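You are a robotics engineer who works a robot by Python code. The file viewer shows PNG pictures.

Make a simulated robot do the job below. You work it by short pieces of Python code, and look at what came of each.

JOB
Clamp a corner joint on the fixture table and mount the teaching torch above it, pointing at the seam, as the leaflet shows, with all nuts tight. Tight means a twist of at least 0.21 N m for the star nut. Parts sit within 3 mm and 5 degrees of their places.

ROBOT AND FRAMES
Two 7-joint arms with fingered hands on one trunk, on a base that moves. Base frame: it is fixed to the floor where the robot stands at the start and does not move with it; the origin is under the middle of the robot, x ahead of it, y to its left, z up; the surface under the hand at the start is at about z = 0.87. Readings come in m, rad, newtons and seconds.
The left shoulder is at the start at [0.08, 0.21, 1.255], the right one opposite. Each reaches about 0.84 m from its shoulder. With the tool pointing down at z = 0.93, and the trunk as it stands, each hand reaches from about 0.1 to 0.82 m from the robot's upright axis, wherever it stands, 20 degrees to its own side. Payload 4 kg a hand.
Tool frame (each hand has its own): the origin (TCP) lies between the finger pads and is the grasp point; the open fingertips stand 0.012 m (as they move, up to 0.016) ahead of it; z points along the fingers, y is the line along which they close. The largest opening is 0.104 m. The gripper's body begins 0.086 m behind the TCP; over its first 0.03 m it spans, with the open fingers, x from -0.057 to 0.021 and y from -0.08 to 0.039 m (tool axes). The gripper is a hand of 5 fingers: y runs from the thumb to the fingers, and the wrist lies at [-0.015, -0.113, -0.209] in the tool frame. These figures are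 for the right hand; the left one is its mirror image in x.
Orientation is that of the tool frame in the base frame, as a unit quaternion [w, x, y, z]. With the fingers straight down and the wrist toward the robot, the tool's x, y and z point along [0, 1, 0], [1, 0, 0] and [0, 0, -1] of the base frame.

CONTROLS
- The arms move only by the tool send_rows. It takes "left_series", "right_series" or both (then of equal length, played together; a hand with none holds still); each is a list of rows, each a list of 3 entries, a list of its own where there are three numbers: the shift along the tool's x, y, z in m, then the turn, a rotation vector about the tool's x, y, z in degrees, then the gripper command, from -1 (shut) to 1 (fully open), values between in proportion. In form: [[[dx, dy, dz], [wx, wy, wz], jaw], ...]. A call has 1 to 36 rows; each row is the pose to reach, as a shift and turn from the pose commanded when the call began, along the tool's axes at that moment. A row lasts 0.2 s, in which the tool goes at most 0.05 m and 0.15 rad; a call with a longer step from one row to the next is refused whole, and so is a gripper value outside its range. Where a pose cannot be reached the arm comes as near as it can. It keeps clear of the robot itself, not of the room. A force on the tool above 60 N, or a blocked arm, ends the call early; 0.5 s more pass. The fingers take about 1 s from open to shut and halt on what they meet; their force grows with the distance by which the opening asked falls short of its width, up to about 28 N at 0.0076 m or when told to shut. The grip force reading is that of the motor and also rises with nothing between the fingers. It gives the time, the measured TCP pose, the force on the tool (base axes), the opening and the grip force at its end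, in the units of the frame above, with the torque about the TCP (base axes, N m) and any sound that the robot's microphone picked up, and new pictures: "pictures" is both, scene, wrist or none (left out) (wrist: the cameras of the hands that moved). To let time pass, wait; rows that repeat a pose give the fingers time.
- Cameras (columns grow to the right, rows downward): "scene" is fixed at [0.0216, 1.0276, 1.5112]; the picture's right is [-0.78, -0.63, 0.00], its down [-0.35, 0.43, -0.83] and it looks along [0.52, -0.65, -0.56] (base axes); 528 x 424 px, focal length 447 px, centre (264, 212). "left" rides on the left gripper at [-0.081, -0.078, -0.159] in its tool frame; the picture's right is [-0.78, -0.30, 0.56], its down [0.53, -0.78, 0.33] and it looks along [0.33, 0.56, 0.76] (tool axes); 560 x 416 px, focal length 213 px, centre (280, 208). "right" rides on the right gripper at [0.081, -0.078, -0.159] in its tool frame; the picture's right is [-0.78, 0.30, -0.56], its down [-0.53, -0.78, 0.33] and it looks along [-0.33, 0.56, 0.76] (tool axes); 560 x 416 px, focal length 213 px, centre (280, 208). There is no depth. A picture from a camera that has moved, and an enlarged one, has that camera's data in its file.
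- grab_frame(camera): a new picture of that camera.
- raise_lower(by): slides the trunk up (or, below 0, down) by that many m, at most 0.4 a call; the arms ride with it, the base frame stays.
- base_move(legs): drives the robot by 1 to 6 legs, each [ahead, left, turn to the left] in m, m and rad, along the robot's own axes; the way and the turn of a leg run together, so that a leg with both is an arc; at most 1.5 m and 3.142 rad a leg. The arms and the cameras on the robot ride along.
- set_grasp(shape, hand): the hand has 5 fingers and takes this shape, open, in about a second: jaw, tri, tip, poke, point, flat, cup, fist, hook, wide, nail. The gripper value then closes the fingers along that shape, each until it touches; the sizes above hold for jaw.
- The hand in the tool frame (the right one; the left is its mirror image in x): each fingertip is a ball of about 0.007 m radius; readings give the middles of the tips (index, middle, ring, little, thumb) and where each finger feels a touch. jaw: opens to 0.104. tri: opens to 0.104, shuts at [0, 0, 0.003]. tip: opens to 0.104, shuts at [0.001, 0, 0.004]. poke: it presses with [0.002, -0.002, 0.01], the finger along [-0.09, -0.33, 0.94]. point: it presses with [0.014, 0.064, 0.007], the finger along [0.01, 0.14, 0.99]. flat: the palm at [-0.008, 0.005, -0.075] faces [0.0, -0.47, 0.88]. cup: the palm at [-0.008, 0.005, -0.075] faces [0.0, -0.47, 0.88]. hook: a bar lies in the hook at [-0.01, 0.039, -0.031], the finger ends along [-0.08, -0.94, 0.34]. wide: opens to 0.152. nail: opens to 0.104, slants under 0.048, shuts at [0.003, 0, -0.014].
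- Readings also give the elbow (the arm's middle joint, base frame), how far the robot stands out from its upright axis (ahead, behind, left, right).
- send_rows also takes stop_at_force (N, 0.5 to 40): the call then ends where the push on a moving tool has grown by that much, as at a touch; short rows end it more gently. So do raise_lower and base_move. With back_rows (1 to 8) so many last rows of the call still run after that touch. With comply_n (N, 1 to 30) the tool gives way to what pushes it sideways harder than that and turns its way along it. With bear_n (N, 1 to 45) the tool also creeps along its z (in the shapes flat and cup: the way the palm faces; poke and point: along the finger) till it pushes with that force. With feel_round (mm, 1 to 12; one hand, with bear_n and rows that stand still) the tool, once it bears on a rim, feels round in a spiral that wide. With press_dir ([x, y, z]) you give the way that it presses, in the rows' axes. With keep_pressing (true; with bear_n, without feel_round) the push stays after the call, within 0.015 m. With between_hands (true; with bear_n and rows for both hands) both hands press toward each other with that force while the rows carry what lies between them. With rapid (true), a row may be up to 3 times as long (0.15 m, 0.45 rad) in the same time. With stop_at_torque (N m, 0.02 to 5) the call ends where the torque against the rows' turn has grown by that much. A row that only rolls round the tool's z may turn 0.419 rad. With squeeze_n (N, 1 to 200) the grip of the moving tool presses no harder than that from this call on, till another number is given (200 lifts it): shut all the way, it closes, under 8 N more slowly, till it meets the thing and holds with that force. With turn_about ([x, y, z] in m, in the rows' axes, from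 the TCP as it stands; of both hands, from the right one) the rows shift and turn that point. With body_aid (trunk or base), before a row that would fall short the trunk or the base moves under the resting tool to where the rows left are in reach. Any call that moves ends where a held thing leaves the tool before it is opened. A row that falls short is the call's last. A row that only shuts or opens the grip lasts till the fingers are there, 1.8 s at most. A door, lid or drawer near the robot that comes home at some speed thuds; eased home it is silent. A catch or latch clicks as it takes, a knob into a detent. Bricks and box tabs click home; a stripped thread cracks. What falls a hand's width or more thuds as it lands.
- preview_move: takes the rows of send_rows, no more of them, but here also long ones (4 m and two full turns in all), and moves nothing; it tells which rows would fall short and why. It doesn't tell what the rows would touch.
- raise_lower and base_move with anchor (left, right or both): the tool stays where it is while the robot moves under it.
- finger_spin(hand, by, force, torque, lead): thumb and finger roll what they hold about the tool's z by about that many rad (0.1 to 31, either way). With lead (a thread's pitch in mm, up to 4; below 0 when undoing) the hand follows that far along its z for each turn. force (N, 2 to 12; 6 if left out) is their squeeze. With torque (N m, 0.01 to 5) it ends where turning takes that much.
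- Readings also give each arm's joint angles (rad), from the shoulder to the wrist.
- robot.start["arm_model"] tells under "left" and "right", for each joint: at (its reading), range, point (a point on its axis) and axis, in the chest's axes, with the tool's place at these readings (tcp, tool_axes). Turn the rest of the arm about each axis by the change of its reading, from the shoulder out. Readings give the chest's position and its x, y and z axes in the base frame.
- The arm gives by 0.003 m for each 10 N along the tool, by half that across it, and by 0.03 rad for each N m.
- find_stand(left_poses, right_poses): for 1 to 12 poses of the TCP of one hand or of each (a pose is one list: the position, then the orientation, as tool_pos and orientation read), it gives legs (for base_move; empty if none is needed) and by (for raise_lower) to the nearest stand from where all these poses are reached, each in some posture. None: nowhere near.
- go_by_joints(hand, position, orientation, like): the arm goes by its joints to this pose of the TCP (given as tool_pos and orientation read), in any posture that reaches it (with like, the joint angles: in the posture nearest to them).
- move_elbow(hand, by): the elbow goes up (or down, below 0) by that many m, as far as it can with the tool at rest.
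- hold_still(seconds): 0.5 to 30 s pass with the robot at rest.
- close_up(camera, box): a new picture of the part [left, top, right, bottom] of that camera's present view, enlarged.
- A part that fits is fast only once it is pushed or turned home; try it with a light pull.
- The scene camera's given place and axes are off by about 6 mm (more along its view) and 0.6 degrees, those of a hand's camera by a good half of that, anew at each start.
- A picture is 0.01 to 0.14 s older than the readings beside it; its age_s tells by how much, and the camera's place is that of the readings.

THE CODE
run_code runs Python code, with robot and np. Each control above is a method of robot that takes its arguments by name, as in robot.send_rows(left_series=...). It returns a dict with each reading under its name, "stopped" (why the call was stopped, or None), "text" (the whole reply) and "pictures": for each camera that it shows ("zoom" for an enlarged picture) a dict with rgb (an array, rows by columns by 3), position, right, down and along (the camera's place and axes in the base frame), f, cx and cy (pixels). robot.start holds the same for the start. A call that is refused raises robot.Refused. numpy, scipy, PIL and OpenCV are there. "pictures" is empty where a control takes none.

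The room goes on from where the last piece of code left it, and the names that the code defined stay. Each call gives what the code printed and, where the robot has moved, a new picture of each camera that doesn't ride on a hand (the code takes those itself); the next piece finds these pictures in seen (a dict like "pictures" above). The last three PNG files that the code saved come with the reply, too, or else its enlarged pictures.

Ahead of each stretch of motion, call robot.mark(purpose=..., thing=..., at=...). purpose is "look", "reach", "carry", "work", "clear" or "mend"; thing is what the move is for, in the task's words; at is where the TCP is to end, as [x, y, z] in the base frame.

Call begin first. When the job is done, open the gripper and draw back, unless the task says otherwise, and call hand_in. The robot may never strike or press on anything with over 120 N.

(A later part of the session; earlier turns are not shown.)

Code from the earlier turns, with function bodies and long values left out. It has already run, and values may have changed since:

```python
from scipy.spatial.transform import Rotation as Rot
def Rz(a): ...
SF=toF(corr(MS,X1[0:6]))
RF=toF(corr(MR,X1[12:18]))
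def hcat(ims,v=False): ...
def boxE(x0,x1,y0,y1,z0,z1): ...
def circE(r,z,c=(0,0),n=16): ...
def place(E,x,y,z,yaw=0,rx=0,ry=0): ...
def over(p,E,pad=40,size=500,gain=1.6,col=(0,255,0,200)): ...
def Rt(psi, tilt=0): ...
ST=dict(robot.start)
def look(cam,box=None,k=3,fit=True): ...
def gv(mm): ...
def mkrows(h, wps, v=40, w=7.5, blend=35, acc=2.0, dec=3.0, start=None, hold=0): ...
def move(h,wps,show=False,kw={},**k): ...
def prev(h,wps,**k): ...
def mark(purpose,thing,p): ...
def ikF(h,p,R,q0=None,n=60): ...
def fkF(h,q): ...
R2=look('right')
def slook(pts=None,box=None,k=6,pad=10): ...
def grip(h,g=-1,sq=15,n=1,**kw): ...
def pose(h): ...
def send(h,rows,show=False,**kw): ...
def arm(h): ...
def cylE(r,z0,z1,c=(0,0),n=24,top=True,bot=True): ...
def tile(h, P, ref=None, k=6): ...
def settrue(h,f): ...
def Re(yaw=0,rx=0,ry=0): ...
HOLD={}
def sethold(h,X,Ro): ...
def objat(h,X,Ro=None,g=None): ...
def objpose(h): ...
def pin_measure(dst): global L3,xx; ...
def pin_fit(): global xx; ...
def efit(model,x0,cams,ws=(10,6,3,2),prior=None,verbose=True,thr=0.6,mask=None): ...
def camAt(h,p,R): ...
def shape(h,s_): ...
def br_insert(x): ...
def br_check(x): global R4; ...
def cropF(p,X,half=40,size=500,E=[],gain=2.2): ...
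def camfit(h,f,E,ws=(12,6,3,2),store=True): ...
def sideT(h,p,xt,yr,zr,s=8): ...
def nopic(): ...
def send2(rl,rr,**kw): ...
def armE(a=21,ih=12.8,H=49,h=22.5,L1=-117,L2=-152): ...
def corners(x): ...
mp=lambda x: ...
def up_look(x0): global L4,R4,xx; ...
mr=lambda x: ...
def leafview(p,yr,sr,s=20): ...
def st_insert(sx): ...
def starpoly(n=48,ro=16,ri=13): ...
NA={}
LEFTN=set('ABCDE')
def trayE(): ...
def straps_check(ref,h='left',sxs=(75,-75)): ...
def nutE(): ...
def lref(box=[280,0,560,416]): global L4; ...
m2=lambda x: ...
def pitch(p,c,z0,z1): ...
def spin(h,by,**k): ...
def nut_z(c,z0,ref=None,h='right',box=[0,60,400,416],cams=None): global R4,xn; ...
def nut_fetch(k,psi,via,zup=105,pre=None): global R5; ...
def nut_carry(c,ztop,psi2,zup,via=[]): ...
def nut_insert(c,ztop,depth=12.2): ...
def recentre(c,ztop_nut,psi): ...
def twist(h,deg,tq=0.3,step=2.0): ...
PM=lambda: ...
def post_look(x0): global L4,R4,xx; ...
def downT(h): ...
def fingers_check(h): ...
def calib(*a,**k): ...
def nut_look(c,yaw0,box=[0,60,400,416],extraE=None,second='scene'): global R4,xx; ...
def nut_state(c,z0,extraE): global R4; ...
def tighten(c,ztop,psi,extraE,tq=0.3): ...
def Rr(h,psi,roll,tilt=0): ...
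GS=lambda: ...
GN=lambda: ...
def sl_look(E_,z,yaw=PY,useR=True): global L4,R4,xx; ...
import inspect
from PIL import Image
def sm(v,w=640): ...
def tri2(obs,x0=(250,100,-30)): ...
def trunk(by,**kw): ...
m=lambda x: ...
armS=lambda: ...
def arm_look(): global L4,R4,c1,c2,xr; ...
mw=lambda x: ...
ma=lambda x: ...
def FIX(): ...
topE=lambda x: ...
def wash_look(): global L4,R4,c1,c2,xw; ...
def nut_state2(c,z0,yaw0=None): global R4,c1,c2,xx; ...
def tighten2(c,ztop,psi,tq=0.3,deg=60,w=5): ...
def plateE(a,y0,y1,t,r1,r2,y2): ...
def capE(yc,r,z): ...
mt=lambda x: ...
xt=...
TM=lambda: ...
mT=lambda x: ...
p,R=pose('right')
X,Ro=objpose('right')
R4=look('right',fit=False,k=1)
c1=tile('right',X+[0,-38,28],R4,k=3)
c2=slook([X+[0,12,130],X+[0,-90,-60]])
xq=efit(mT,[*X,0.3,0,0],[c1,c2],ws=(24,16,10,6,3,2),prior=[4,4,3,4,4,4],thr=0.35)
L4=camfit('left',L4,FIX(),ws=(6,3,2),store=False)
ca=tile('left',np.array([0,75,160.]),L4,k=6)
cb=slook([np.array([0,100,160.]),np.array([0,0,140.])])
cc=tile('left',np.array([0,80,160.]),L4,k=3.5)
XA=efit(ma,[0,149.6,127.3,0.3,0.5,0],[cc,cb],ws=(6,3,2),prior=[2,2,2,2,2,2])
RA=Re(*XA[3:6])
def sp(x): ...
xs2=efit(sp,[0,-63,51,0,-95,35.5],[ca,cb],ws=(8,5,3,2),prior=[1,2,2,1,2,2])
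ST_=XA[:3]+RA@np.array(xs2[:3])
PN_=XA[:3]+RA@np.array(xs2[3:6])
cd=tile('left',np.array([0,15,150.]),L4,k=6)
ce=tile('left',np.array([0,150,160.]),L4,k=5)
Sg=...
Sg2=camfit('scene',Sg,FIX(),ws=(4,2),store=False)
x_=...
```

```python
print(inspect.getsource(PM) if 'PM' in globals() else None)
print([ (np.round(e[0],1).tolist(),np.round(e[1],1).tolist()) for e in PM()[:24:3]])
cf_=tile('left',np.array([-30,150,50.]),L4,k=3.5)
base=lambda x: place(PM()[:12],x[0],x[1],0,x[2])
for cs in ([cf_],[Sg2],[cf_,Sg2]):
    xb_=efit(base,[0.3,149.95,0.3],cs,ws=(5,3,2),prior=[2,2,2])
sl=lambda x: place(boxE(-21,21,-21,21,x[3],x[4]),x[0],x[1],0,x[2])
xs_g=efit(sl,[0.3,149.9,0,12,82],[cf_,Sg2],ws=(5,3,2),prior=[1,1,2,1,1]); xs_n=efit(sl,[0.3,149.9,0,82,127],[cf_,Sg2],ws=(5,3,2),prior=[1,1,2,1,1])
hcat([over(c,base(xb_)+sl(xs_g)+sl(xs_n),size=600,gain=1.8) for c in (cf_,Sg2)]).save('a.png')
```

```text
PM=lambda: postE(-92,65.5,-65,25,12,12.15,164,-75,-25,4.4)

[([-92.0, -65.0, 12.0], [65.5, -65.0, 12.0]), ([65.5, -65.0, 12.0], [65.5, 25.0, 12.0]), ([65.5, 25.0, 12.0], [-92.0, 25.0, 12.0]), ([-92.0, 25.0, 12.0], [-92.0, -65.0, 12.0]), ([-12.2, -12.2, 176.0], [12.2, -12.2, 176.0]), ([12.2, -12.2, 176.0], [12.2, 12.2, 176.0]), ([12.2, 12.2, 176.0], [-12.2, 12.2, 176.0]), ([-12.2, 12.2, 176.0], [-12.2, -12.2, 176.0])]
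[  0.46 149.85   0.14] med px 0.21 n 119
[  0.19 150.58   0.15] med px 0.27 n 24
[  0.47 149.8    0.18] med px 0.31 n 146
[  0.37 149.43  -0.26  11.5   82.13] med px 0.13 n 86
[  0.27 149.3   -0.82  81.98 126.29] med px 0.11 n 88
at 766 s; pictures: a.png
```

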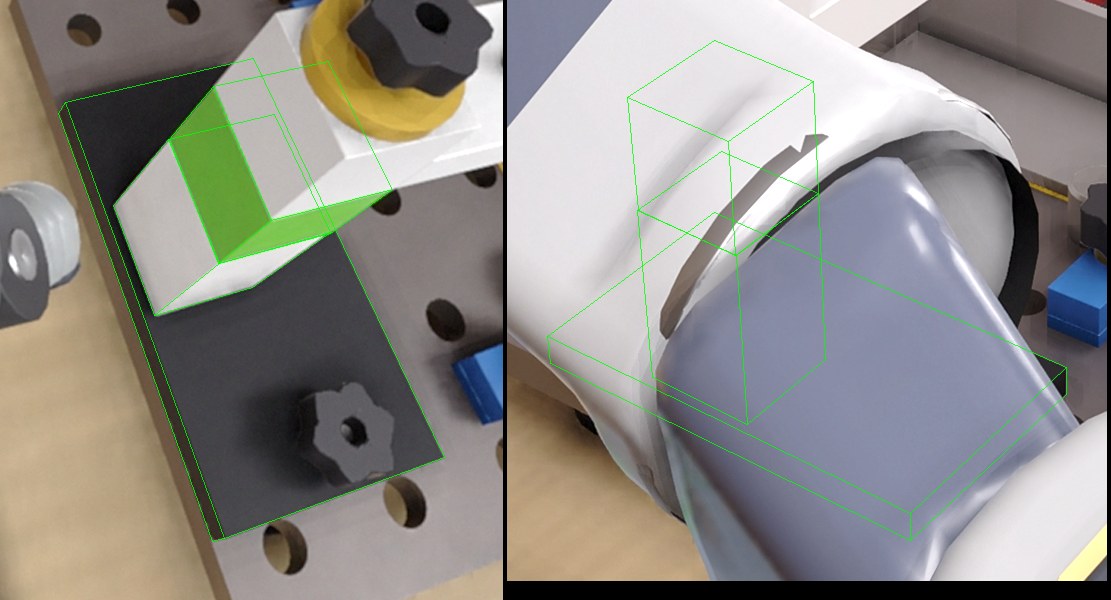

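```python
sethold('right',xq[:3],Re(*xq[3:6]))
Rq=Re(-0.3)
wps=[objat('right',(275,-263,305),Re(*xq[3:6])),objat('right',(10,50,285),Rq),objat('right',(-1,86,245),Rq),objat('right',(-1,86,201),Rq)]
rows=mkrows('right',wps,v=26,blend=[22,45,20],acc=3,dec=5,hold=1); print(len(rows))
p0,R0=pose('right'); t,Rr_=HOLD['right']
for rw in rows:
    P=p0+R0@(np.array(rw[0])*1000); Rn=R0@Rot.from_rotvec(rw[1],degrees=True).as_matrix(); X=P+Rn@t
    print(X.round(0),'tip',(X+[0,-141.5,-142.5]).round(0),end=' | ')
print(robot.preview_move(right_series=rows)['text'])
nopic()
```

```text
in hand [40.09 -2.73 92.88] axis [ 0.31  -0.002 -0.951]
30
[ 274. -263.  166.] tip [ 274. -405.   24.] | [ 274. -263.  179.] tip [ 274. -405.   37.] | [ 275. -263.  201.] tip [ 275. -405.   58.] | [ 275. -263.  226.] tip [ 275. -405.   84.] | [ 275. -263.  252.] tip [ 275. -405.  109.] | [ 275. -263.  277.] tip [ 275. -405.  135.] | [ 270. -257.  301.] tip [ 270. -399.  158.] | [ 254. -238.  303.] tip [ 254. -380.  161.] | [ 238. -219.  302.] tip [ 238. -360.  160.] | [ 221. -199.  301.] tip [ 221. -341.  158.] | [ 205. -180.  300.] tip [ 205. -321.  157.] | [ 188. -160.  298.] tip [ 188. -302.  156.] | [ 172. -141.  297.] tip [ 172. -282.  155.] | [ 155. -121.  296.] tip [ 155. -263.  153.] | [ 139. -102.  295.] tip [ 139. -243.  152.] | [122. -82. 293.] tip [ 122. -224.  151.] | [106. -63. 292.] tip [ 106. -204.  150.] | [ 89. -43. 291.] tip [  89. -185.  148.] | [ 73. -24. 290.] tip [  73. -165.  147.] | [ 56.  -4. 288.] tip [  56. -146.  146.] | [ 40.  15. 287.] tip [  40. -126.  145.] | [ 24.  35. 284.] tip [  24. -107.  142.] | [ 10.  55. 276.] tip [ 10. -87. 133.] | [  3.  73. 260.] tip [  3. -69. 117.] | [ -0.  84. 240.] tip [ -0. -58.  98.] | [ -1.  86. 223.] tip [ -1. -56.  81.] | [ -1.  86.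 211.] tip [ -1. -56.  68.] | [ -1.  86. 203.] tip [ -1. -56.  61.] | [ -1.  86. 201.] tip [ -1. -56.  58.] | [ -1.  86. 201.] tip [ -1. -56.  58.] | every row is in reach
right fingertips at the last pose, as now bent (base frame): [[0.582, 0.396, 1.183], [0.584, 0.379, 1.177], [0.559, 0.341, 1.238], [0.559, 0.328, 1.239], [0.535, 0.383, 1.181]]
at 766 s; pictures: scene, n.png
```

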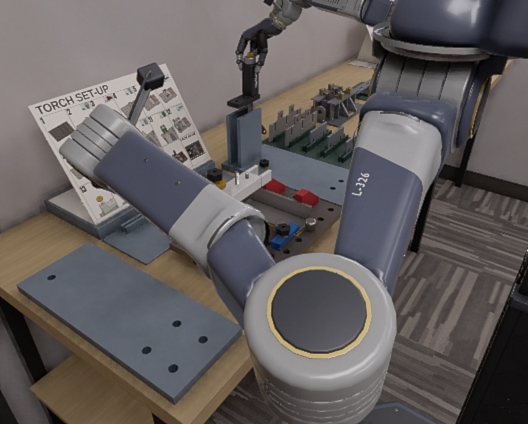

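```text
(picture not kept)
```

```python
wps=[objat('right',(275,-263,305),Re(*xq[3:6])),objat('right',(10,50,285),Rq),objat('right',(-1,86,245),Rq),objat('right',(-1,86,208),Rq)]
r=move('right',wps,v=26,blend=[22,45,20],acc=3,dec=5,hold=1); arm('right')
def torch_look():
    global R4,L4,xq,c1,c2,c3,c4
    R4=look('right'); R4=camfit('right',R4,FIX(),ws=(6,3,2),store=False); settrue('right',R4); X,Ro=objpose('right'); print(X)
    e=Rot.from_matrix(Ro).as_euler('xyz',degrees=True)
    c1=tile('right',X+[0,-30,15],R4,k=3); c2=tile('left',X+[0,-25,-5],L4,k=5); c3=slook([X+[0,12,120],X+[0,-90,-40]])
    xq=efit(mT,[*X,e[2],e[0],e[1]],[c1,c2,c3],ws=(24,16,10,6,3,2),prior=[4,4,3,4,4,4],thr=0.35)
    Es=circE(3,ST_[2],ST_[:2])+circE(3,PN_[2],PN_[:2])
    hcat([over(c,mT(xq)+Es,size=500,gain=2.0,pad=50) for c in (c1,c2,c3)]).save('a.png')
torch_look()
```

```text
right F [  1.1  19.5 283.2] inn [-0.   0.9 -1.3] ypr [-0.6 -0.2 18. ] f [ 0.6  0.1 -4.4] tq [-0.01 -0.04  0.  ] w 29.9 gf 14.5 t 772.6
  q [0.494, 1.672, -1.487, 1.979, 1.049, -1.306, 1.682] elbow [-120. -359.  471.] touch [[0.0088, 0.0168, 0.004], [-0.0088, 0.018, 0.0052], None, None, [0.0006, -0.0221, 0.0031]]
gridfit right 10 res 0.06 dpos [ 2.57 -0.35  0.94] drot [ 4.1  2.8 -0.2]
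[ 0.19 -0.15 -0.15  0.03  0.03 -0.  ] med px 0.15 n 289
true [  2.4  19.9 283.3] shift [1.2 0.4 0. ] [-0.58 -0.4  18.05]
[ -0.2179  86.8365 207.4123]
[ -0.38  89.2  208.44  -0.3    1.07   0.79] med px 0.37 n 433
at 773 s; pictures: scene, a.png
```

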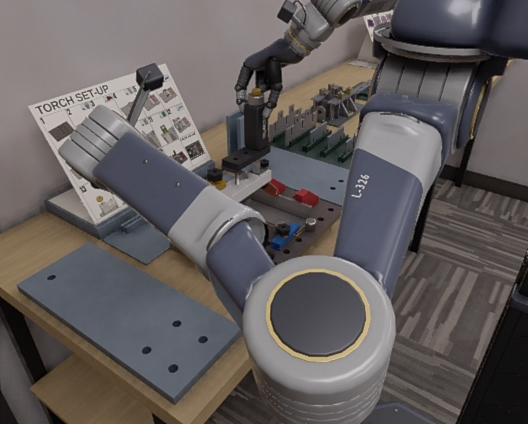

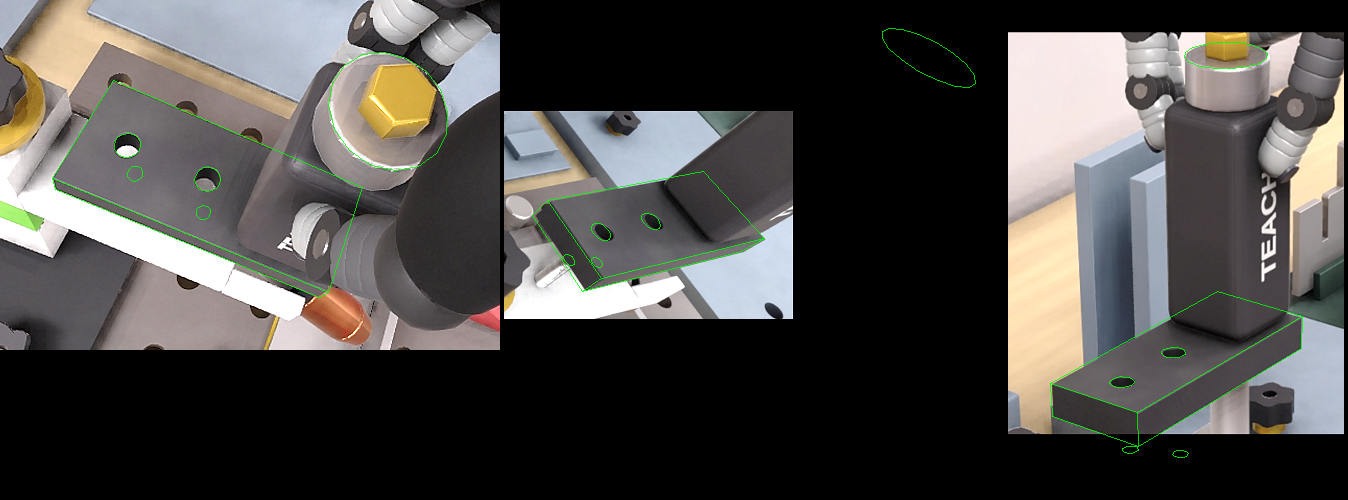

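```python
sethold('right',xq[:3],Re(*xq[3:6])); SA=(-1.0,86.0); Rq=Re(-0.6)
r=move('right',[objat('right',(*SA,200),Rq),objat('right',(*SA,194.3),Rq)],v=3,w=0.8,blend=3,acc=1,dec=3,hold=1); arm('right')
def torch_look():
    global R4,L4,xq,c1,c2,c3,c4
    R4=look('right'); R4=camfit('right',R4,FIX(),ws=(6,3,2),store=False); settrue('right',R4); X,Ro=objpose('right'); print(X)
    e=Rot.from_matrix(Ro).as_euler('xyz',degrees=True)
    c1=tile('right',X+[0,-30,15],R4,k=3); c2=tile('left',X+[0,-15,-15],L4,k=6); c3=slook([X+[0,25,120],X+[-20,20,-50],X+[0,-90,-40]])
    xq=efit(mT,[*X,e[2],e[0],e[1]],[c1,c2,c3],ws=(24,16,10,6,3,2),prior=[4,4,3,4,4,4],thr=0.35)
    Es=circE(3,ST_[2],ST_[:2])+circE(3,PN_[2],PN_[:2])+circE(4,150.3,ST_[:2])+circE(4,150.3,PN_[:2]); Ep=place(plateE(*xt[4:11]),*xq)
    hcat([over(c,Ep+Es,size=500,gain=1.6,pad=30) for c in (c1,c2,c3)]).save('a.png')
torch_look()
```

```text
in hand [42.65 -2.93 92.64] axis [ 0.292  0.007 -0.956]
right F [  0.   17.6 270.4] inn [-0.7 -1.  -0.2] ypr [-1.   0.5 17. ] f [ 0.6  0.6 -4.7] tq [-0.02  0.   -0.02] w 29.9 gf 15.1 t 774.4
  q [0.485, 1.634, -1.55, 2.002, 0.962, -1.304, 1.728] elbow [-116. -359.  468.] touch [[0.0095, 0.0173, 0.0042], [-0.009, 0.0169, 0.0052], None, None, [-0.0002, -0.0212, 0.0027]]
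gridfit right 14 res 0.05 dpos [0.52 0.13 1.32] drot [1.9 1.8 0.6]
[ 0.22 -0.07 -0.12  0.01  0.04 -0.01] med px 0.14 n 305
true [ -0.1  17.5 270.5] shift [-0.1 -0.   0.2] [-1.06  0.48 17.07]
[ -1.1319  85.5444 194.4795]
[ -1.23  86.01 195.04  -0.65   0.49  -0.12] med px 0.4 n 461
at 774 s; pictures: scene, a.png
```

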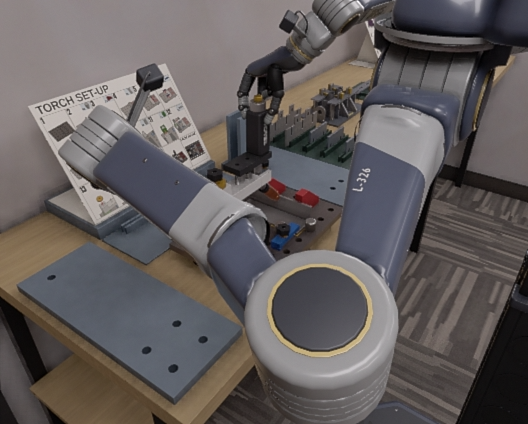

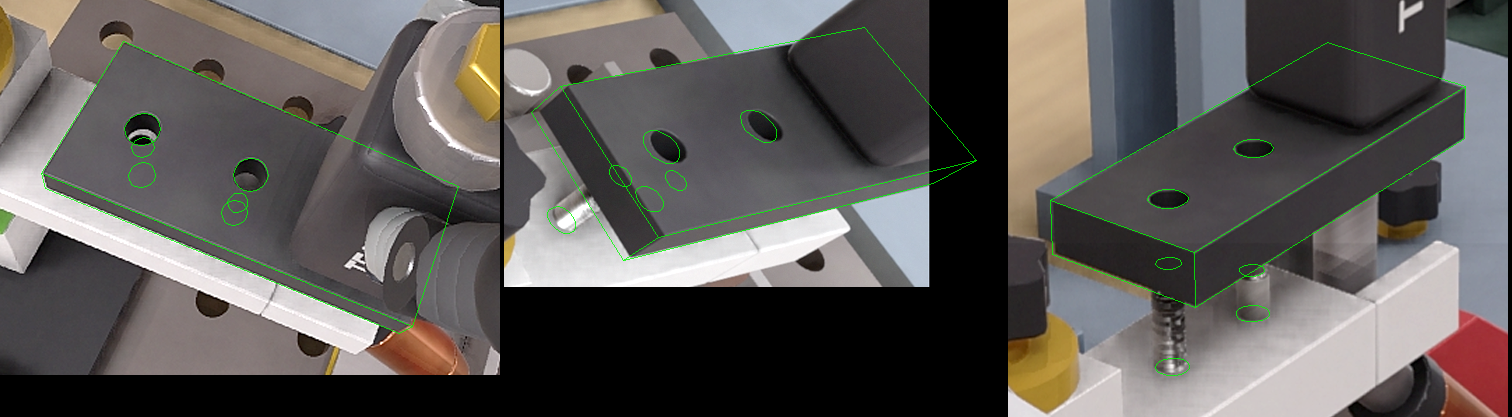

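```python
sethold('right',xq[:3],Re(*xq[3:6])); Rq=Re(-0.9)
r=move('right',[objat('right',(*SA,192.5),Rq),objat('right',(*SA,162.5),Rq)],v=1.8,w=0.8,blend=1,acc=1,dec=3,kw=dict(stop_at_force=3)); arm('right')
L4=look('left',box=[186,60,560,416]); L4=camfit('left',L4,FIX(),ws=(6,3,2),store=False)
torch_look()
```

```text
in hand [43.26 -3.03 92.23] axis [ 0.285  0.006 -0.958]
right F [  0.1  18.  239.2] inn [ 0.3 -0.4  1.2] ypr [-1.2  0.4 16.4] f [ 0.8  0.7 -3.5] tq [-0.01 -0.01 -0.01] w 30.5 gf 14.5 t 778.5
  q [0.471, 1.567, -1.627, 1.99, 0.869, -1.285, 1.749] elbow [-113. -355.  451.] touch [[0.0074, 0.0177, 0.004], [-0.009, 0.0167, 0.0037], None, None, [-0.0003, -0.0211, 0.003]]
gridfit left 9 res 0.04 dpos [ 0.16  0.32 -0.52] drot [ 1.   1.1 -0.1]
[ 0.42  0.   -0.47 -0.05  0.05 -0.03] med px 0.22 n 334
gridfit right 13 res 0.05 dpos [1.13 0.78 0.34] drot [-0.4  0.7  0.1]
[ 0.24  0.07 -0.13 -0.02  0.05 -0.01] med px 0.15 n 309
true [  0.8  18.2 240.3] shift [0.6 0.2 1.1] [-1.09  0.33 16.29]
[ -0.5561  85.6451 163.8895]
[ -0.83  86.28 165.06  -0.5    0.16  -0.12] med px 0.39 n 455
at 779 s; pictures: scene, a.png
```

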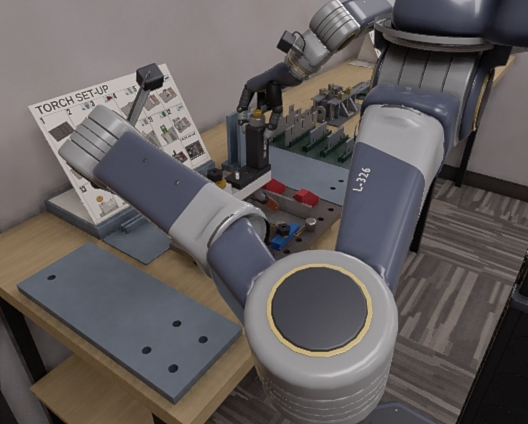

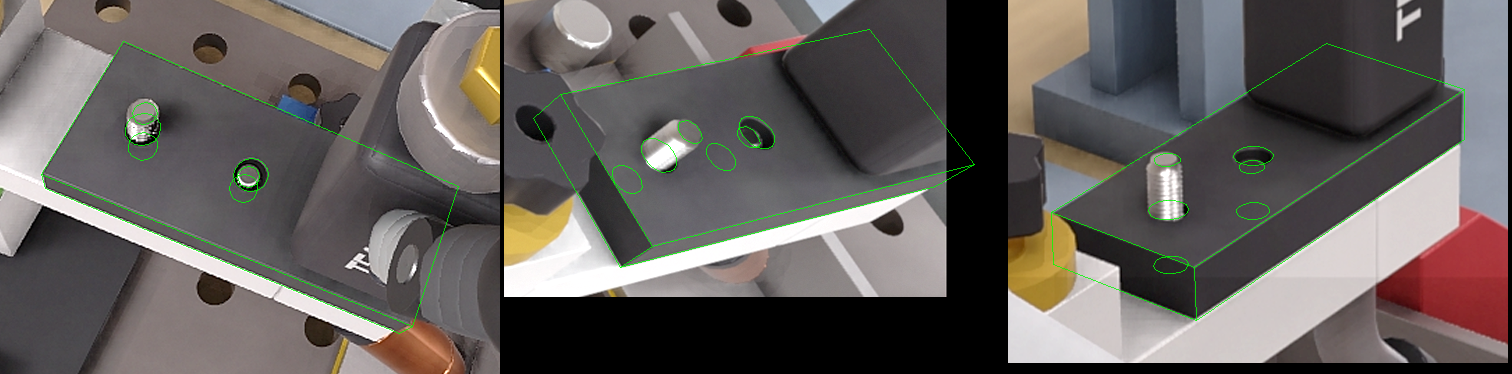

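```python
p,R=pose('right')
r=move('right',[(p+[0.7,0,-2.0],Rz(np.radians(0.6))@R,None)],v=1.0,acc=1,dec=1,hold=2); arm('right')
torch_look()
```

```text
right F [  1.   17.9 238.7] inn [-0.9 -0.5  0.8] ypr [-0.6  0.3 16.3] f [ 1.  -0.1  1.6] tq [ 0.03 -0.   -0.01] w 30.2 gf 14.6 t 779.8
  q [0.473, 1.588, -1.625, 1.988, 0.89, -1.271, 1.744] elbow [-115. -352.  455.] touch [[0.0081, 0.0168, 0.0044], [-0.0078, 0.0169, 0.0035], None, None, [-0.0002, -0.0214, 0.003]]
gridfit right 12 res 0.06 dpos [1.77 0.02 1.25] drot [0.9 3.2 0.4]
[ 0.25  0.02 -0.19 -0.01  0.05 -0.  ] med px 0.15 n 306
true [  0.9  18.3 239.6] shift [-0.1  0.3  0.9] [-0.66  0.28 16.32]
[ -0.9944  85.7465 163.1932]
[ -0.65  86.35 164.31  -0.48   0.05  -0.03] med px 0.43 n 471
at 780 s; pictures: scene, a.png
```

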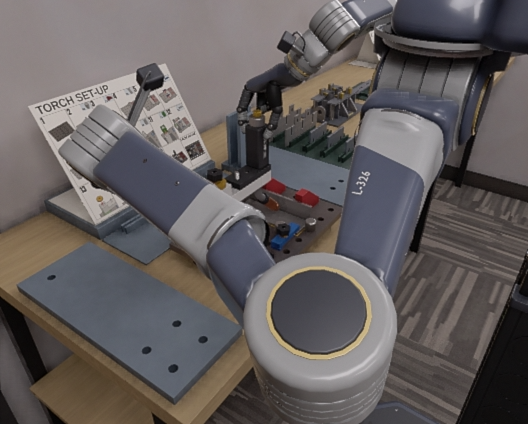

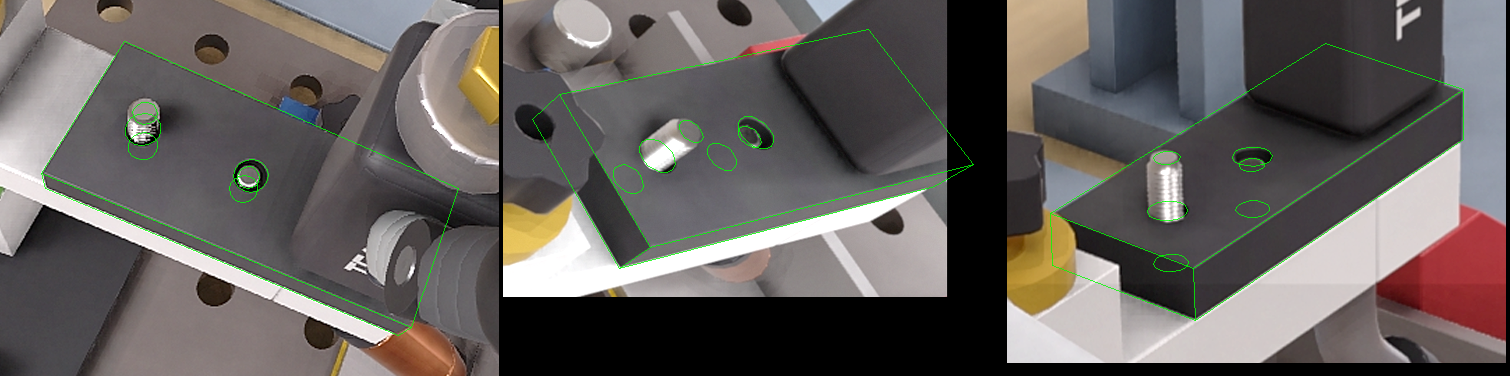

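```python
q=np.array(ST['right_joint angles'])
RA_=Rr('right',29.1,-15)
for P,R_ in (((20,-60,290),Rr('right',5,10)),((170,-270,120),RA_),((195.7,-288.5,-16),RA_),((150,-250,150),RA_),((20,0,325),Rr('right',12,-15)),((-1,86,300),Rr('right',10,-15)),((-1,86,187),Rr('right',10,-15)),((-1,86,187),Rr('right',0,-15)),((-3,-90,200),Rr('right',0,60)),((-3,8,140),Rr('right',0,60))):
    q,e,mg,el=ikF('right',np.array(P,float),R_,q); print('R',P,q.round(2),round(e,4),round(mg,2))
q=np.array(ST['left_joint angles'])
for P,R_ in (((-1,130,260),Rr('left',0,10)),((-1,86,187),Rt(35)),((-1,86,187),Rt(0)),((-1,86,187),Rt(-35))):
    q,e,mg,el=ikF('left',np.array(P,float),R_,q); print('L',P,q.round(2),round(e,4),round(mg,2),fkF('left',q)[2][[3,5]].round(0).tolist())
# holder's near wall
cs=[c for c in (RF,R2,SF)]
wall=lambda x: boxE(x[0],x[0]+10,x[1],x[2],-36.3,x[3])
xh=efit(wall,[251,-351,-245,118.7],cs,ws=(10,6,3),prior=[3,3,3,2])
hcat([cropF(v,(255,-300,40),half=110,size=400,E=wall(xh),gain=1.6) for v in cs]).save('a.png')
```

```text
R (20, -60, 290) [ 0.69  1.55 -1.37  1.97  1.09 -1.38  1.25] 0.0 0.6
R (170, -270, 120) [ 0.86  1.01 -1.28  1.32  0.83 -1.   -0.23] 0.0 1.01
R (195.7, -288.5, -16) [ 0.66  0.8  -1.05  0.86  0.79 -0.7  -0.58] 0.0 0.82
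R (150, -250, 150) [ 0.83  0.93 -1.13  1.46  0.72 -1.17 -0.21] 0.0 0.83
R (20, 0, 325) [ 0.22  1.81 -1.46  1.73  1.14 -1.67  1.17] 0.0 0.33
R (-1, 86, 300) [-0.1   1.8  -1.59  1.54  1.12 -1.7   1.33] 0.0 0.3
R (-1, 86, 187) [-0.11  1.54 -1.73  1.55  0.87 -1.61  1.44] 0.0 0.4
R (-1, 86, 187) [-0.19  1.58 -1.78  1.46  0.98 -1.66  1.59] 0.0 0.35
R (-3, -90, 200) [ 1.21  1.47 -2.14  1.93  0.91  0.08  1.55] 0.0 0.42
R (-3, 8, 140) [ 1.23  0.72 -1.93  1.83  0.87 -0.39  1.01] 0.0 0.64
L (-1, 130, 260) [ 0.91  1.48 -1.45  2.11  1.   -1.35  1.28] 0.0 0.45 [[-202.0, 465.0, 417.0], [-114.0, 181.0, 463.0]]
L (-1, 86, 187) [ 0.3   1.62 -1.8   1.85  1.02 -1.7   2.18] 0.0 0.3 [[-91.0, 325.0, 467.0], [-103.0, 33.0, 396.0]]
L (-1, 86, 187) [ 0.6   1.4  -1.68  2.01  0.73 -1.47  1.47] 0.0 0.54 [[-137.0, 401.0, 399.0], [-114.0, 101.0, 396.0]]
L (-1, 86, 187) [ 0.83  1.19 -1.53  1.98  0.91 -1.19  0.54] 0.0 0.58 [[-197.0, 436.0, 335.0], [-85.0, 163.0, 396.0]]
[ 249.33 -349.91 -244.98  121.93] med px 0.29 n 462
at 780 s; pictures: a.png
```

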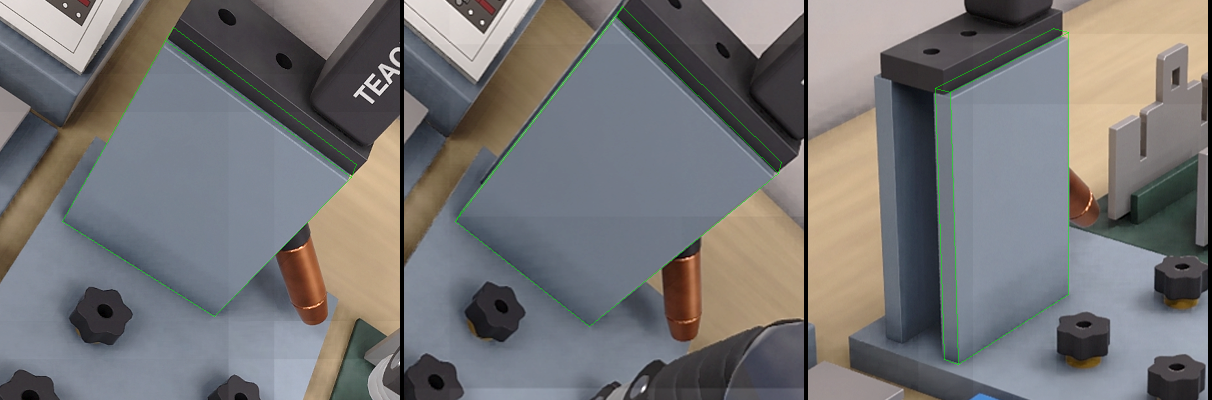

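```python
p,R=pose('right')
mark('clear','teaching torch',(20,-60,300))
r=send('right',[[[0,0,0],[0,0,0],gv(56)]])
r=move('right',[(p-R[:,2]*45,R,None),((15,-55,305),Rr('right',3,12),None)],v=22,blend=22)
NAc=np.array([*NA['A'][:2],-13.9]); TA=NAc+[0,0,-5.2]-RA_@np.array([0,0.5,3.0])
mark('reach','star nut',TA)
shape('right','tip')
wps=[((165,-265,150),RA_,gv(46)),(TA+[-8,0,75],RA_,gv(42)),(TA+[-6,0,28],RA_,None)]
prev('right',wps,v=36,blend=[60,25],dec=4)
r=move('right',wps,v=36,blend=[60,25],dec=4,hold=1); arm('right')
R5=look('right',box=[93,139,373,347],fit=False); R5=camfit('right',R5,trayE()+wall([*xh[:3],118.7]),ws=(10,5,2),store=False); settrue('right',R5)
c2=slook([np.array([195,-288,-30.]),np.array([250,-300,130.])])
hcat([cropF(R5,NAc,half=35,size=400,E=trayE()),sm(look('right',k=2,fit=False),540),sm(c2,480)]).save('a.png')
```

```text
right F [  0.6  18.2 240.2] inn [-0.5 -0.2  1.4] ypr [-0.6  0.3 16.2] f [ 0.1  0.  -0.8] tq [-0.02 -0.01 -0.03] w 56.5 gf 0.1 t 782.6
right F [ 15.2 -55.8 302. ] inn [ 0.2 -0.8 -3. ] ypr [ 3.2  0.2 12.5] f [-0.  -0.1 -0.4] tq [ 0.01  0.01 -0.01] w 56.7 gf 0.1 t 784.7
right F [ 15.  -55.8 301.7] inn [-0.4 -0.1 -0.5] ypr [ 3.1  0.2 12.4] f [-0.8 -0.4 -0.2] tq [-0.01 -0.02  0.01] w 100.4 gf 0.0 t 785.6
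[[0.0017, 0.0551, 0.0032], [-0.0088, -0.0041, -0.0433], [-0.0246, -0.0071, -0.055], [-0.0373, -0.0083, -0.0619], [-0.0002, -0.0596, 0.0013]]
16 every row is in reach
right fingertips at the last pose, as now bent (base frame): [[0.815, 0.12, 0.917], [0.765, 0.09, 0.964], [0.769, 0.078, 0.98], [0.773, 0.07, 0.989], [0.72, 0.058, 0.918]]
right F [ 188.5 -288.1   12.7] inn [-0.8 -0.2  1.8] ypr [ 28.9  -0.1 -15. ] f [ 0.2  0.7 -0.2] tq [-0.02 -0.04  0.01] w 42.1 gf 0.1 t 789.5
  q [0.78, 1.22, -1.88, 1.012, 1.197, -0.457, -0.11] elbow [-183. -413.  347.] touch None
[-0.74  1.86  0.89  0.01 -0.02 -0.03] med px 0.17 n 150
true [ 188.6 -289.9   13. ] shift [ 0.1 -1.8  0.3] [ 28.82  -0.27 -15.  ]
at 790 s; pictures: scene, a.png
```

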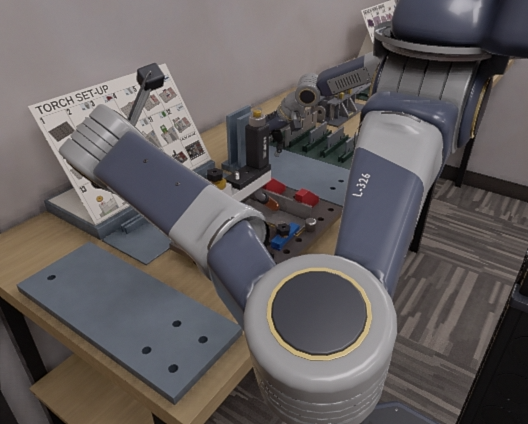

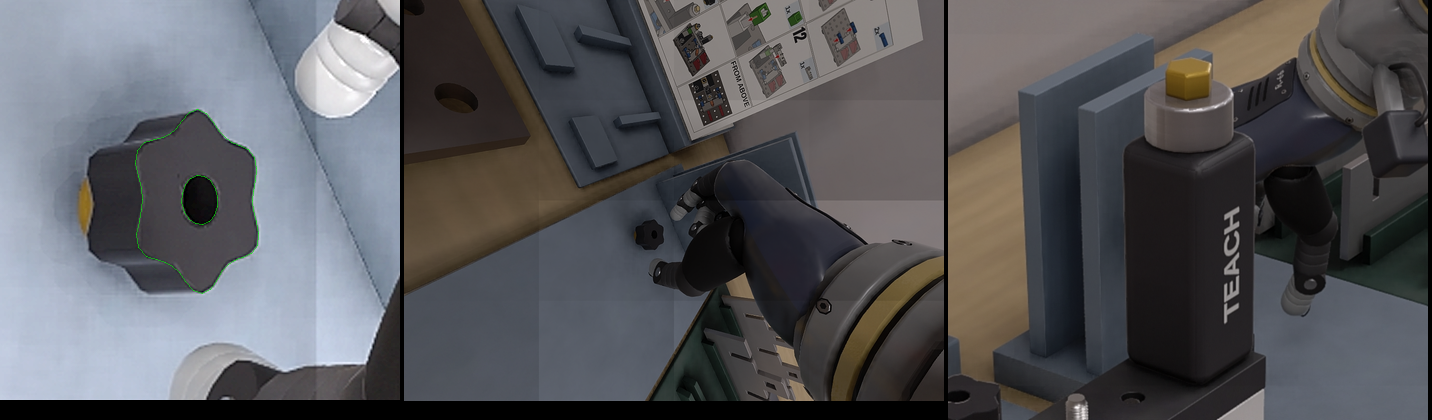

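```python
r=move('right',[(TA+[-1,0,16],RA_,None),(TA,RA_,None)],v=4.5,blend=5,acc=1,dec=3,hold=1,kw=dict(stop_at_force=3)); arm('right')
if not r['stopped']:
    R5=look('right',box=[93,139,373,347],fit=False); R5=camfit('right',R5,trayE(),ws=(10,5,2),store=False); settrue('right',R5)
    p,R=pose('right'); print('nut in tool',(R.T@(NAc+[0,0,-5.2]-p)).round(1))
    grip('right',-1,10); arm('right')
    R5=look('right',box=[93,139,373,347],fit=False); c1=tile('right',NAc-[0,0,8],R5)
    mn=lambda x: place(nutE(),*x[:6])
    xx=efit(mn,[*NAc,NA['A'][3],0,0],[c1],ws=(16,10,5,3,2),prior=[3,3,0.5,8,2,2],thr=0.35)
    over(c1,mn(xx),size=500,gain=2.5).save('a.png')
```

```text
right F [ 194.7 -287.7  -16.6] inn [-0.4  0.6 -0.9] ypr [ 29.1   0.1 -15.1] f [-0.2  0.2  0.4] tq [0.01 0.01 0.05] w 42.1 gf 0.1 t 791.7
  q [0.724, 1.162, -1.887, 0.899, 1.25, -0.394, -0.19] elbow [-178. -399.  330.] touch None
[-0.58  0.59  0.09 -0.01 -0.01 -0.  ] med px 0.23 n 65
true [ 195.  -287.9  -16.8] shift [ 0.3 -0.2 -0.2] [ 29.13   0.13 -15.22]
nut in tool [-0.2  0.3  2.5]
right F [ 194.7 -287.7  -16.8] inn [-0.5  0.4 -0.1] ypr [ 29.1   0.1 -15.2] f [-0.2 -0.1 -0.2] tq [ 0.02 -0.04  0.01] w 27.4 gf 4.3 t 793.2
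  q [0.724, 1.162, -1.887, 0.899, 1.25, -0.394, -0.188] elbow [-178. -399.  330.] touch [[-0.0017, 0.0167, 0.0047], None, None, None, [-0.0019, -0.0154, 0.0035]]
[ 196.76 -289.05  -14.56   -1.12   -0.84   -0.33] med px 0.49 n 116
at 793 s; pictures: scene, a.png
```

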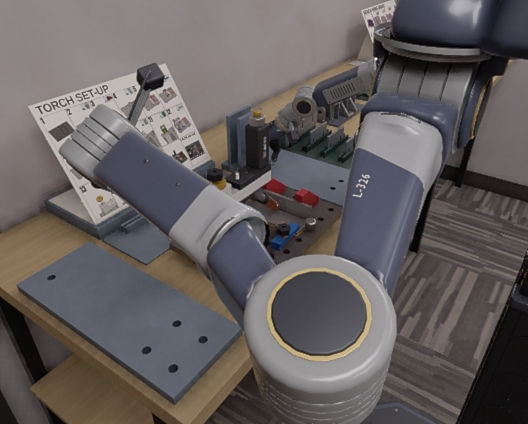

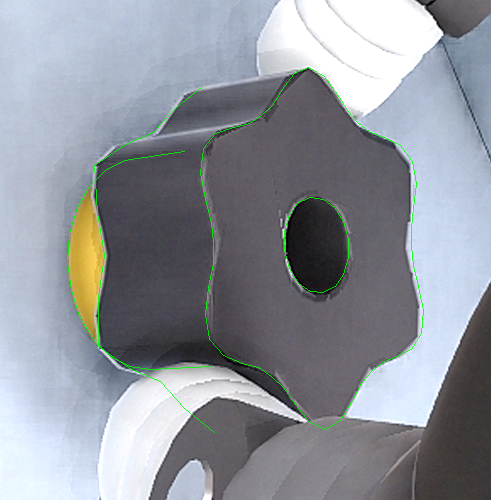

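```python
LEFTN.discard('A')
sethold('right',[196.3,-288.7,-13.9],Re(xx[3]))
p,R=pose('right'); psi2=8; Ro=Re(psi2-29.1+xx[3]); ZS=178.1; SA=(-0.85,86.1)
T=objat('right',(*SA,ZS+22.4+7),Ro); mark('carry','star nut',objat('right',(*SA,ZS+12),Ro)[0])
wps=[((p[0]-8,p[1],50),R),((150,-215,190),Rr('right',24,-15)),((85,60,285),Rr('right',12,-15)),((T[0][0],T[0][1]+2,268),T[1]),T]
prev('right',wps,blend=[35,70,50,25],v=33,dec=5)
r=move('right',wps,blend=[35,70,50,25],v=33,dec=5,hold=1); arm('right')
yaw0=Rot.from_matrix(Ro).as_euler('xyz',degrees=True)[2]
L4=look('left',box=[186,60,560,416]); L4=camfit('left',L4,FIX(),ws=(6,3,2),store=False)
def nut_look3(yaw0):
    global R4,xx,c1,c2,c3
    R4=look('right'); R4=camfit('right',R4,FIX(),ws=(6,3,2),store=False); settrue('right',R4); X,Ro=objpose('right'); print(X)
    c1=tile('right',X-[0,0,14],R4); c2=tile('left',X-[0,0,14],L4); c3=slook([X+[0,-60,110],X+[0,60,-30]])
    xx=efit(mn,[*X,yaw0,0,0],[c1,c2,c3],ws=(16,10,5,3,2),prior=[3,3,1.5,8,4,4],thr=0.35); E=mn(xx)+circE(4.6,164.3,(-0.65,86.35))
    hcat([over(c_,E,size=400,gain=2.2) for c_ in (c1,c2)]+[sm(c3,480)]).save('a.png')
nut_look3(yaw0)
```

```text
in hand [-2.39  0.89 -2.4 ] axis [-0.263  0.002 -0.965]
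24 every row is in reach
right fingertips at the last pose, as now bent (base frame): [[0.574, 0.456, 1.108], [0.547, 0.457, 1.165], [0.547, 0.443, 1.177], [0.548, 0.434, 1.186], [0.533, 0.448, 1.109]]
right F [ -2.2  87.7 204.6] inn [-0.5  0.2  0. ] ypr [  8.1   0.1 -15.1] f [ 0.3  0.2 -0.4] tq [0.   0.01 0.01] w 29.3 gf 4.7 t 799.3
  q [-0.126, 1.625, -1.731, 1.562, 0.967, -1.63, 1.482] elbow [ -72. -180.  461.] touch [[-0.003, 0.0178, 0.0045], None, None, None, [-0.0017, -0.0144, 0.0026]]
gridfit left 8 res 0.03 dpos [ 0.37  0.28 -0.38] drot [ 1.2  1.5 -0.1]
[ 0.57 -0.04 -0.49 -0.05  0.08 -0.03] med px 0.22 n 328
gridfit right 10 res 0.03 dpos [-0.42 -0.58  0.41] drot [-1.7 -0.8  0.2]
[ 0.12  0.19 -0.03 -0.04  0.02 -0.02] med px 0.17 n 284
true [ -2.6  87.3 204.4] shift [-0.3 -0.5 -0.2] [  8.09   0.2  -15.06]
[ -1.4502  85.708  207.3329]
[ -1.03  84.89 207.32 -23.57  -1.    -0.68] med px 0.44 n 238
at 799 s; pictures: scene, a.png
```

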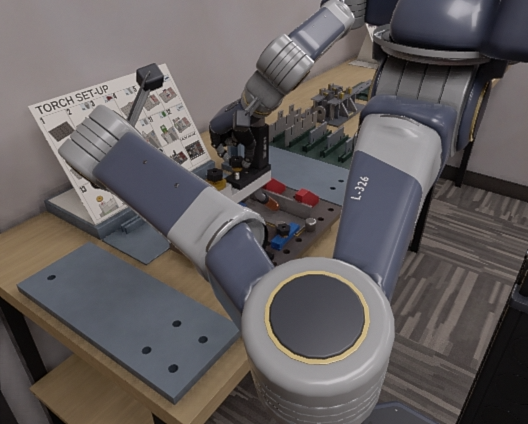

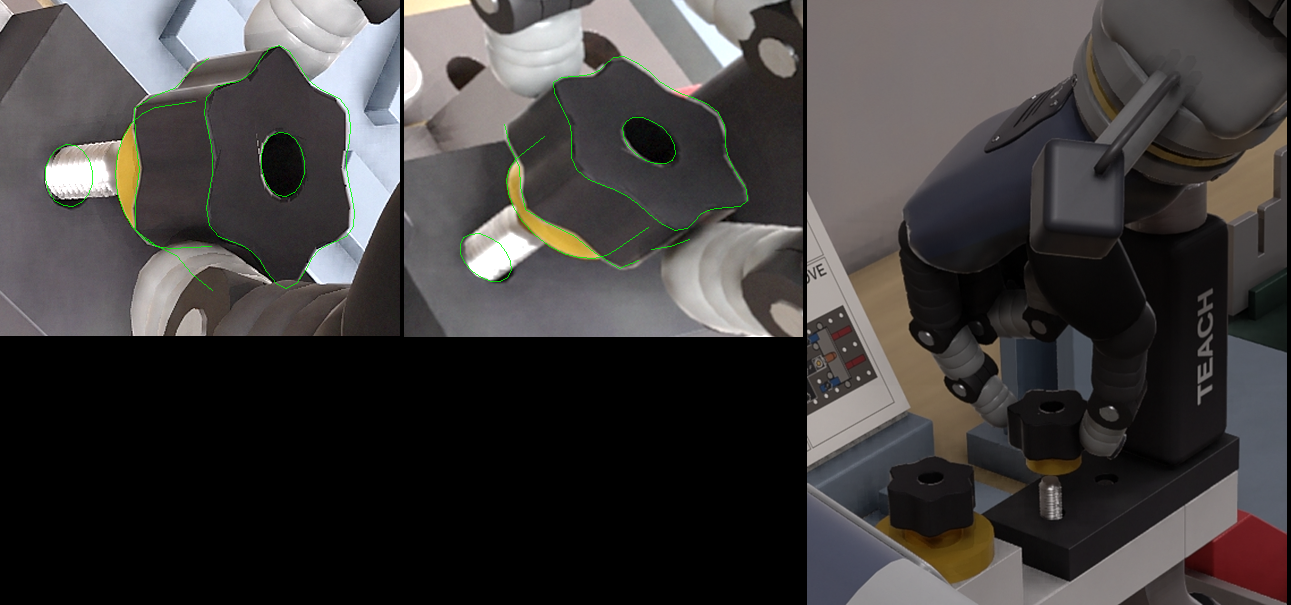

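```python
xs3=efit(lambda x: cylE(3.95,165,175,c=x[:2],top=False,bot=False),[-0.6,86.1],[c1,c2,c3],ws=(6,3,2),prior=[1,1])
SA=(float(np.clip(xs3[0],-1.2,-0.2)),float(np.clip(xs3[1],85.6,86.6))); print(SA)
r=nut_insert(SA,ZS,depth=12.0); print(objpose('right')[0])
nut_look3(xx[3])
```

```text
[-0.43 86.73] med px 0.15 n 30
(-0.4286233773871437, 86.6)
in hand [-3.23  1.19 -2.15] axis [-0.239  0.002 -0.971]
STOPPED stopped in row 11 (right hand): the force on the tool changed by as much as was asked; the commanded pose now lies on the row's line, as far along as the tool got
  | stopped in row 11 (right hand): the force on the tool changed by as much as was asked; the commanded pose now lies on the row's line, as far along as the tool got
right F [ -2.3  91.7 189. ]  ypr [  8.2   0.1 -14.2] f [-0.6  2.9 -0.1] tq [0. 0. 0.] w 24.3 gf 6.5 t 802.0
  q [-0.127, 1.621, -1.759, 1.559, 0.965, -1.592, 1.504] elbow [ -71. -182.  453.] touch [[-0.0007, 0.0159, 0.0041], None, None, None, [0.0003, -0.0132, 0.0033]]
[ -0.7448  89.3336 191.8619]
gridfit right 10 res 0.04 dpos [ 0.67  0.25 -0.06] drot [ 1.3  2.6 -0.4]
[ 0.14  0.08  0.02 -0.02  0.02 -0.02] med px 0.18 n 280
true [ -2.4  91.2 188.9] shift [-0.1 -0.6 -0.1] [  8.22   0.11 -14.06]
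[ -0.8187  88.7725 191.7788]
[ -0.22  86.71 190.36 -23.87   1.43   1.02] med px 0.58 n 192
at 802 s; pictures: scene, a.png
```

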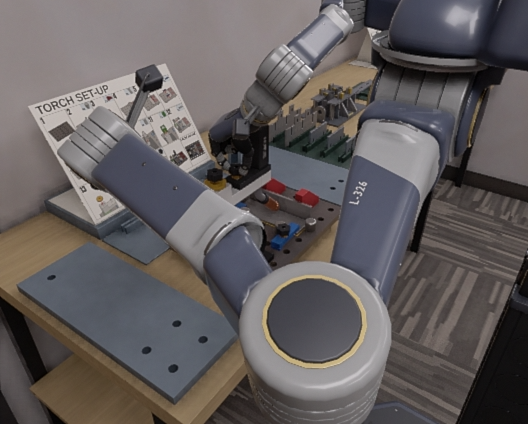

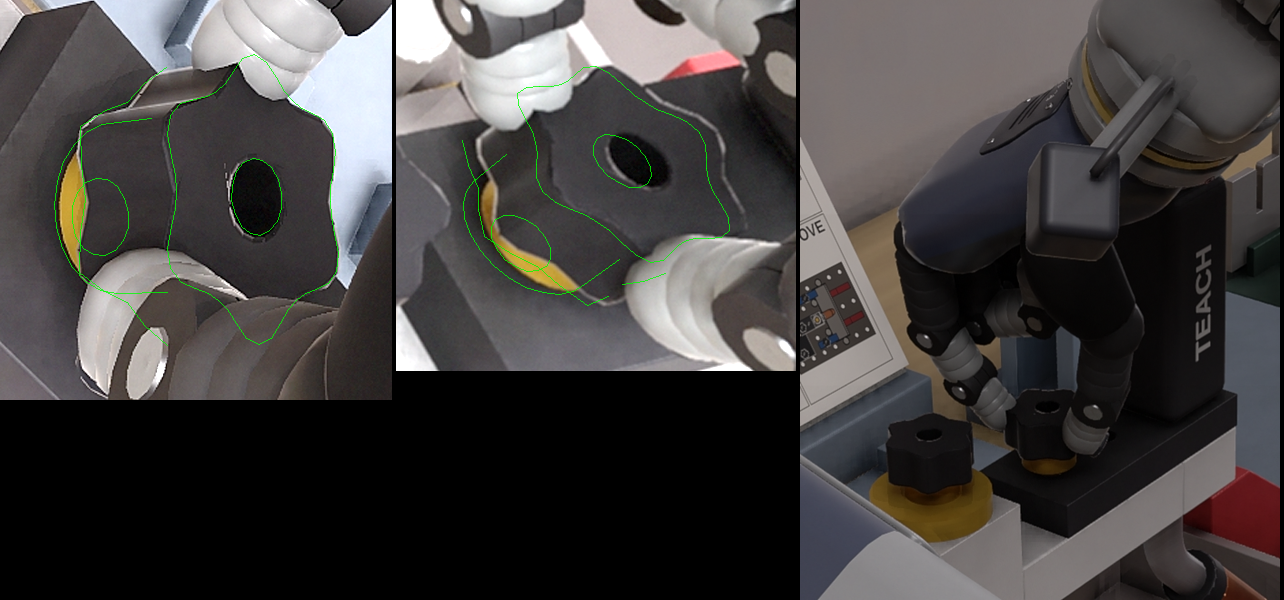

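```python
L4=look('left',box=[186,0,560,416]); L4=camfit('left',L4,FIX(),ws=(6,3,2),store=False)
ca=tile('left',np.array([0,45,240.]),L4,k=3); cb=slook([np.array([0,20,290.]),np.array([0,90,180.]),np.array([0,-60,20.])])
c2=tile('left',np.array([0,60,170.]),L4,k=4.5)
xq=efit(mT,xq,[ca,c2,cb],ws=(8,5,3,2),prior=[2,2,2,2,2,2],thr=0.35)
hcat([Image.fromarray(np.clip(ca['rgb']*1.8,0,255).astype('uint8')),over(c2,place(plateE(*xt[4:11]),*xq),size=400),over(cb,mT(xq),size=480,pad=100)]).save('a.png')
print(ST['trunk travel left (down, up)'], ST['chest position'])
```

```text
gridfit left 8 res 0.03 dpos [-0.97  0.22 -0.44] drot [0.4 1.4 0.2]
[ 0.36  0.21 -0.53 -0.09  0.03 -0.02] med px 0.31 n 330
[ -0.61  86.68 164.84  -0.65  -0.03   0.64] med px 0.27 n 322
[-0.715, 0.125] [0.1122, 0.347, 1.3419]
at 802 s; pictures: a.png
```

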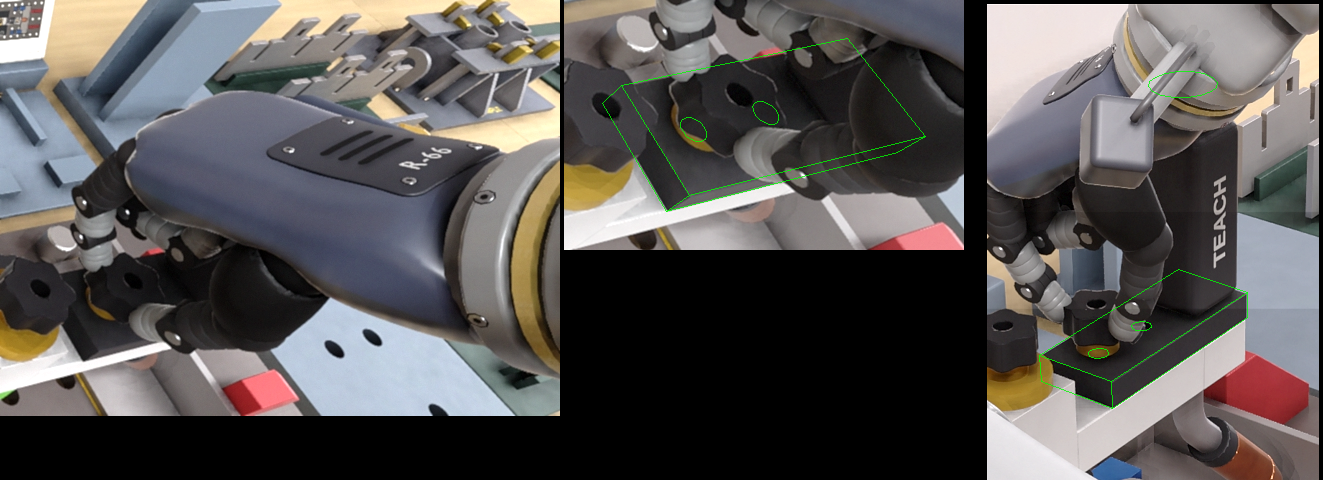

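```python
p,R=pose('right')
Ppark=np.array([0,-105,225.]); Rpark=Rr('right',0,50)
mark('clear','star nut',Ppark)
r=send('right',[[[0,0,0],[0,0,0],gv(42)]])
wps=[(p-R[:,2]*62,R,None),((95,75,290),Rr('right',8,-10),None),((80,-70,290),Rr('right',4,25),None),(Ppark,Rpark,gv(58))]
prev('right',wps,v=30,blend=[25,45,50],dec=4)
rows=mkrows('right',wps,v=30,blend=[25,45,50],dec=4)
# clearance of the hand's box (tip shape) to the torch's handle along the rows
def handpts(h):
    s=1 if h=='right' else -1; P=[]
    for z,(x0,x1,y0,y1) in ((5,(-9,9,-36,36)),(-30,(-52,14,-45,54)),(-60,(-56,22,-55,52)),(-90,(-58,24,-70,42)),(-125,(-58,24,-90,30))):
        for x in np.linspace(x0,x1,6):
            for y in np.linspace(y0,y1,9): P.append((s*x,y,z))
    return np.array(P)
def clear_torch(h,rows):
    p0,R0=pose(h); H=handpts(h); out=[]
    for rw in rows:
        P=p0+R0@(np.array(rw[0])*1000); Rn=R0@Rot.from_rotvec(rw[1],degrees=True).as_matrix(); W=P+H@Rn.T
        d1=np.linalg.norm(np.maximum(np.abs(W-[-1.3,18.5,218])-[17.5,17.5,54],0),axis=1); d2=np.linalg.norm(np.maximum(np.abs(W-[-1.3,18.5,278])-[8,8,7],0),axis=1)
        out.append(round(float(min(d1.min(),d2.min()))))
    return out
print(clear_torch('right',rows))
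nopic()
```

```text
right F [ -2.4  90.5 189. ] inn [-0.1 -1.4  0.2] ypr [  8.1   0.1 -14.1] f [-0.2  0.8  0. ] tq [ 0.    0.02 -0.01] w 43.7 gf 0.1 t 803.5
17 every row is in reach
right fingertips at the last pose, as now bent (base frame): [[0.597, 0.265, 1.129], [0.568, 0.217, 1.155], [0.566, 0.2, 1.149], [0.566, 0.188, 1.144], [0.54, 0.26, 1.13]]
[11, 16, 25, 27, 29, 36, 40, 39, 37, 43, 55, 68, 79, 86, 92, 95, 96]
at 804 s; pictures: scene, n.png
```

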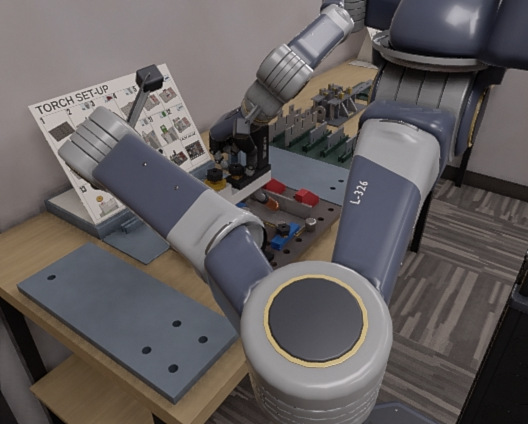

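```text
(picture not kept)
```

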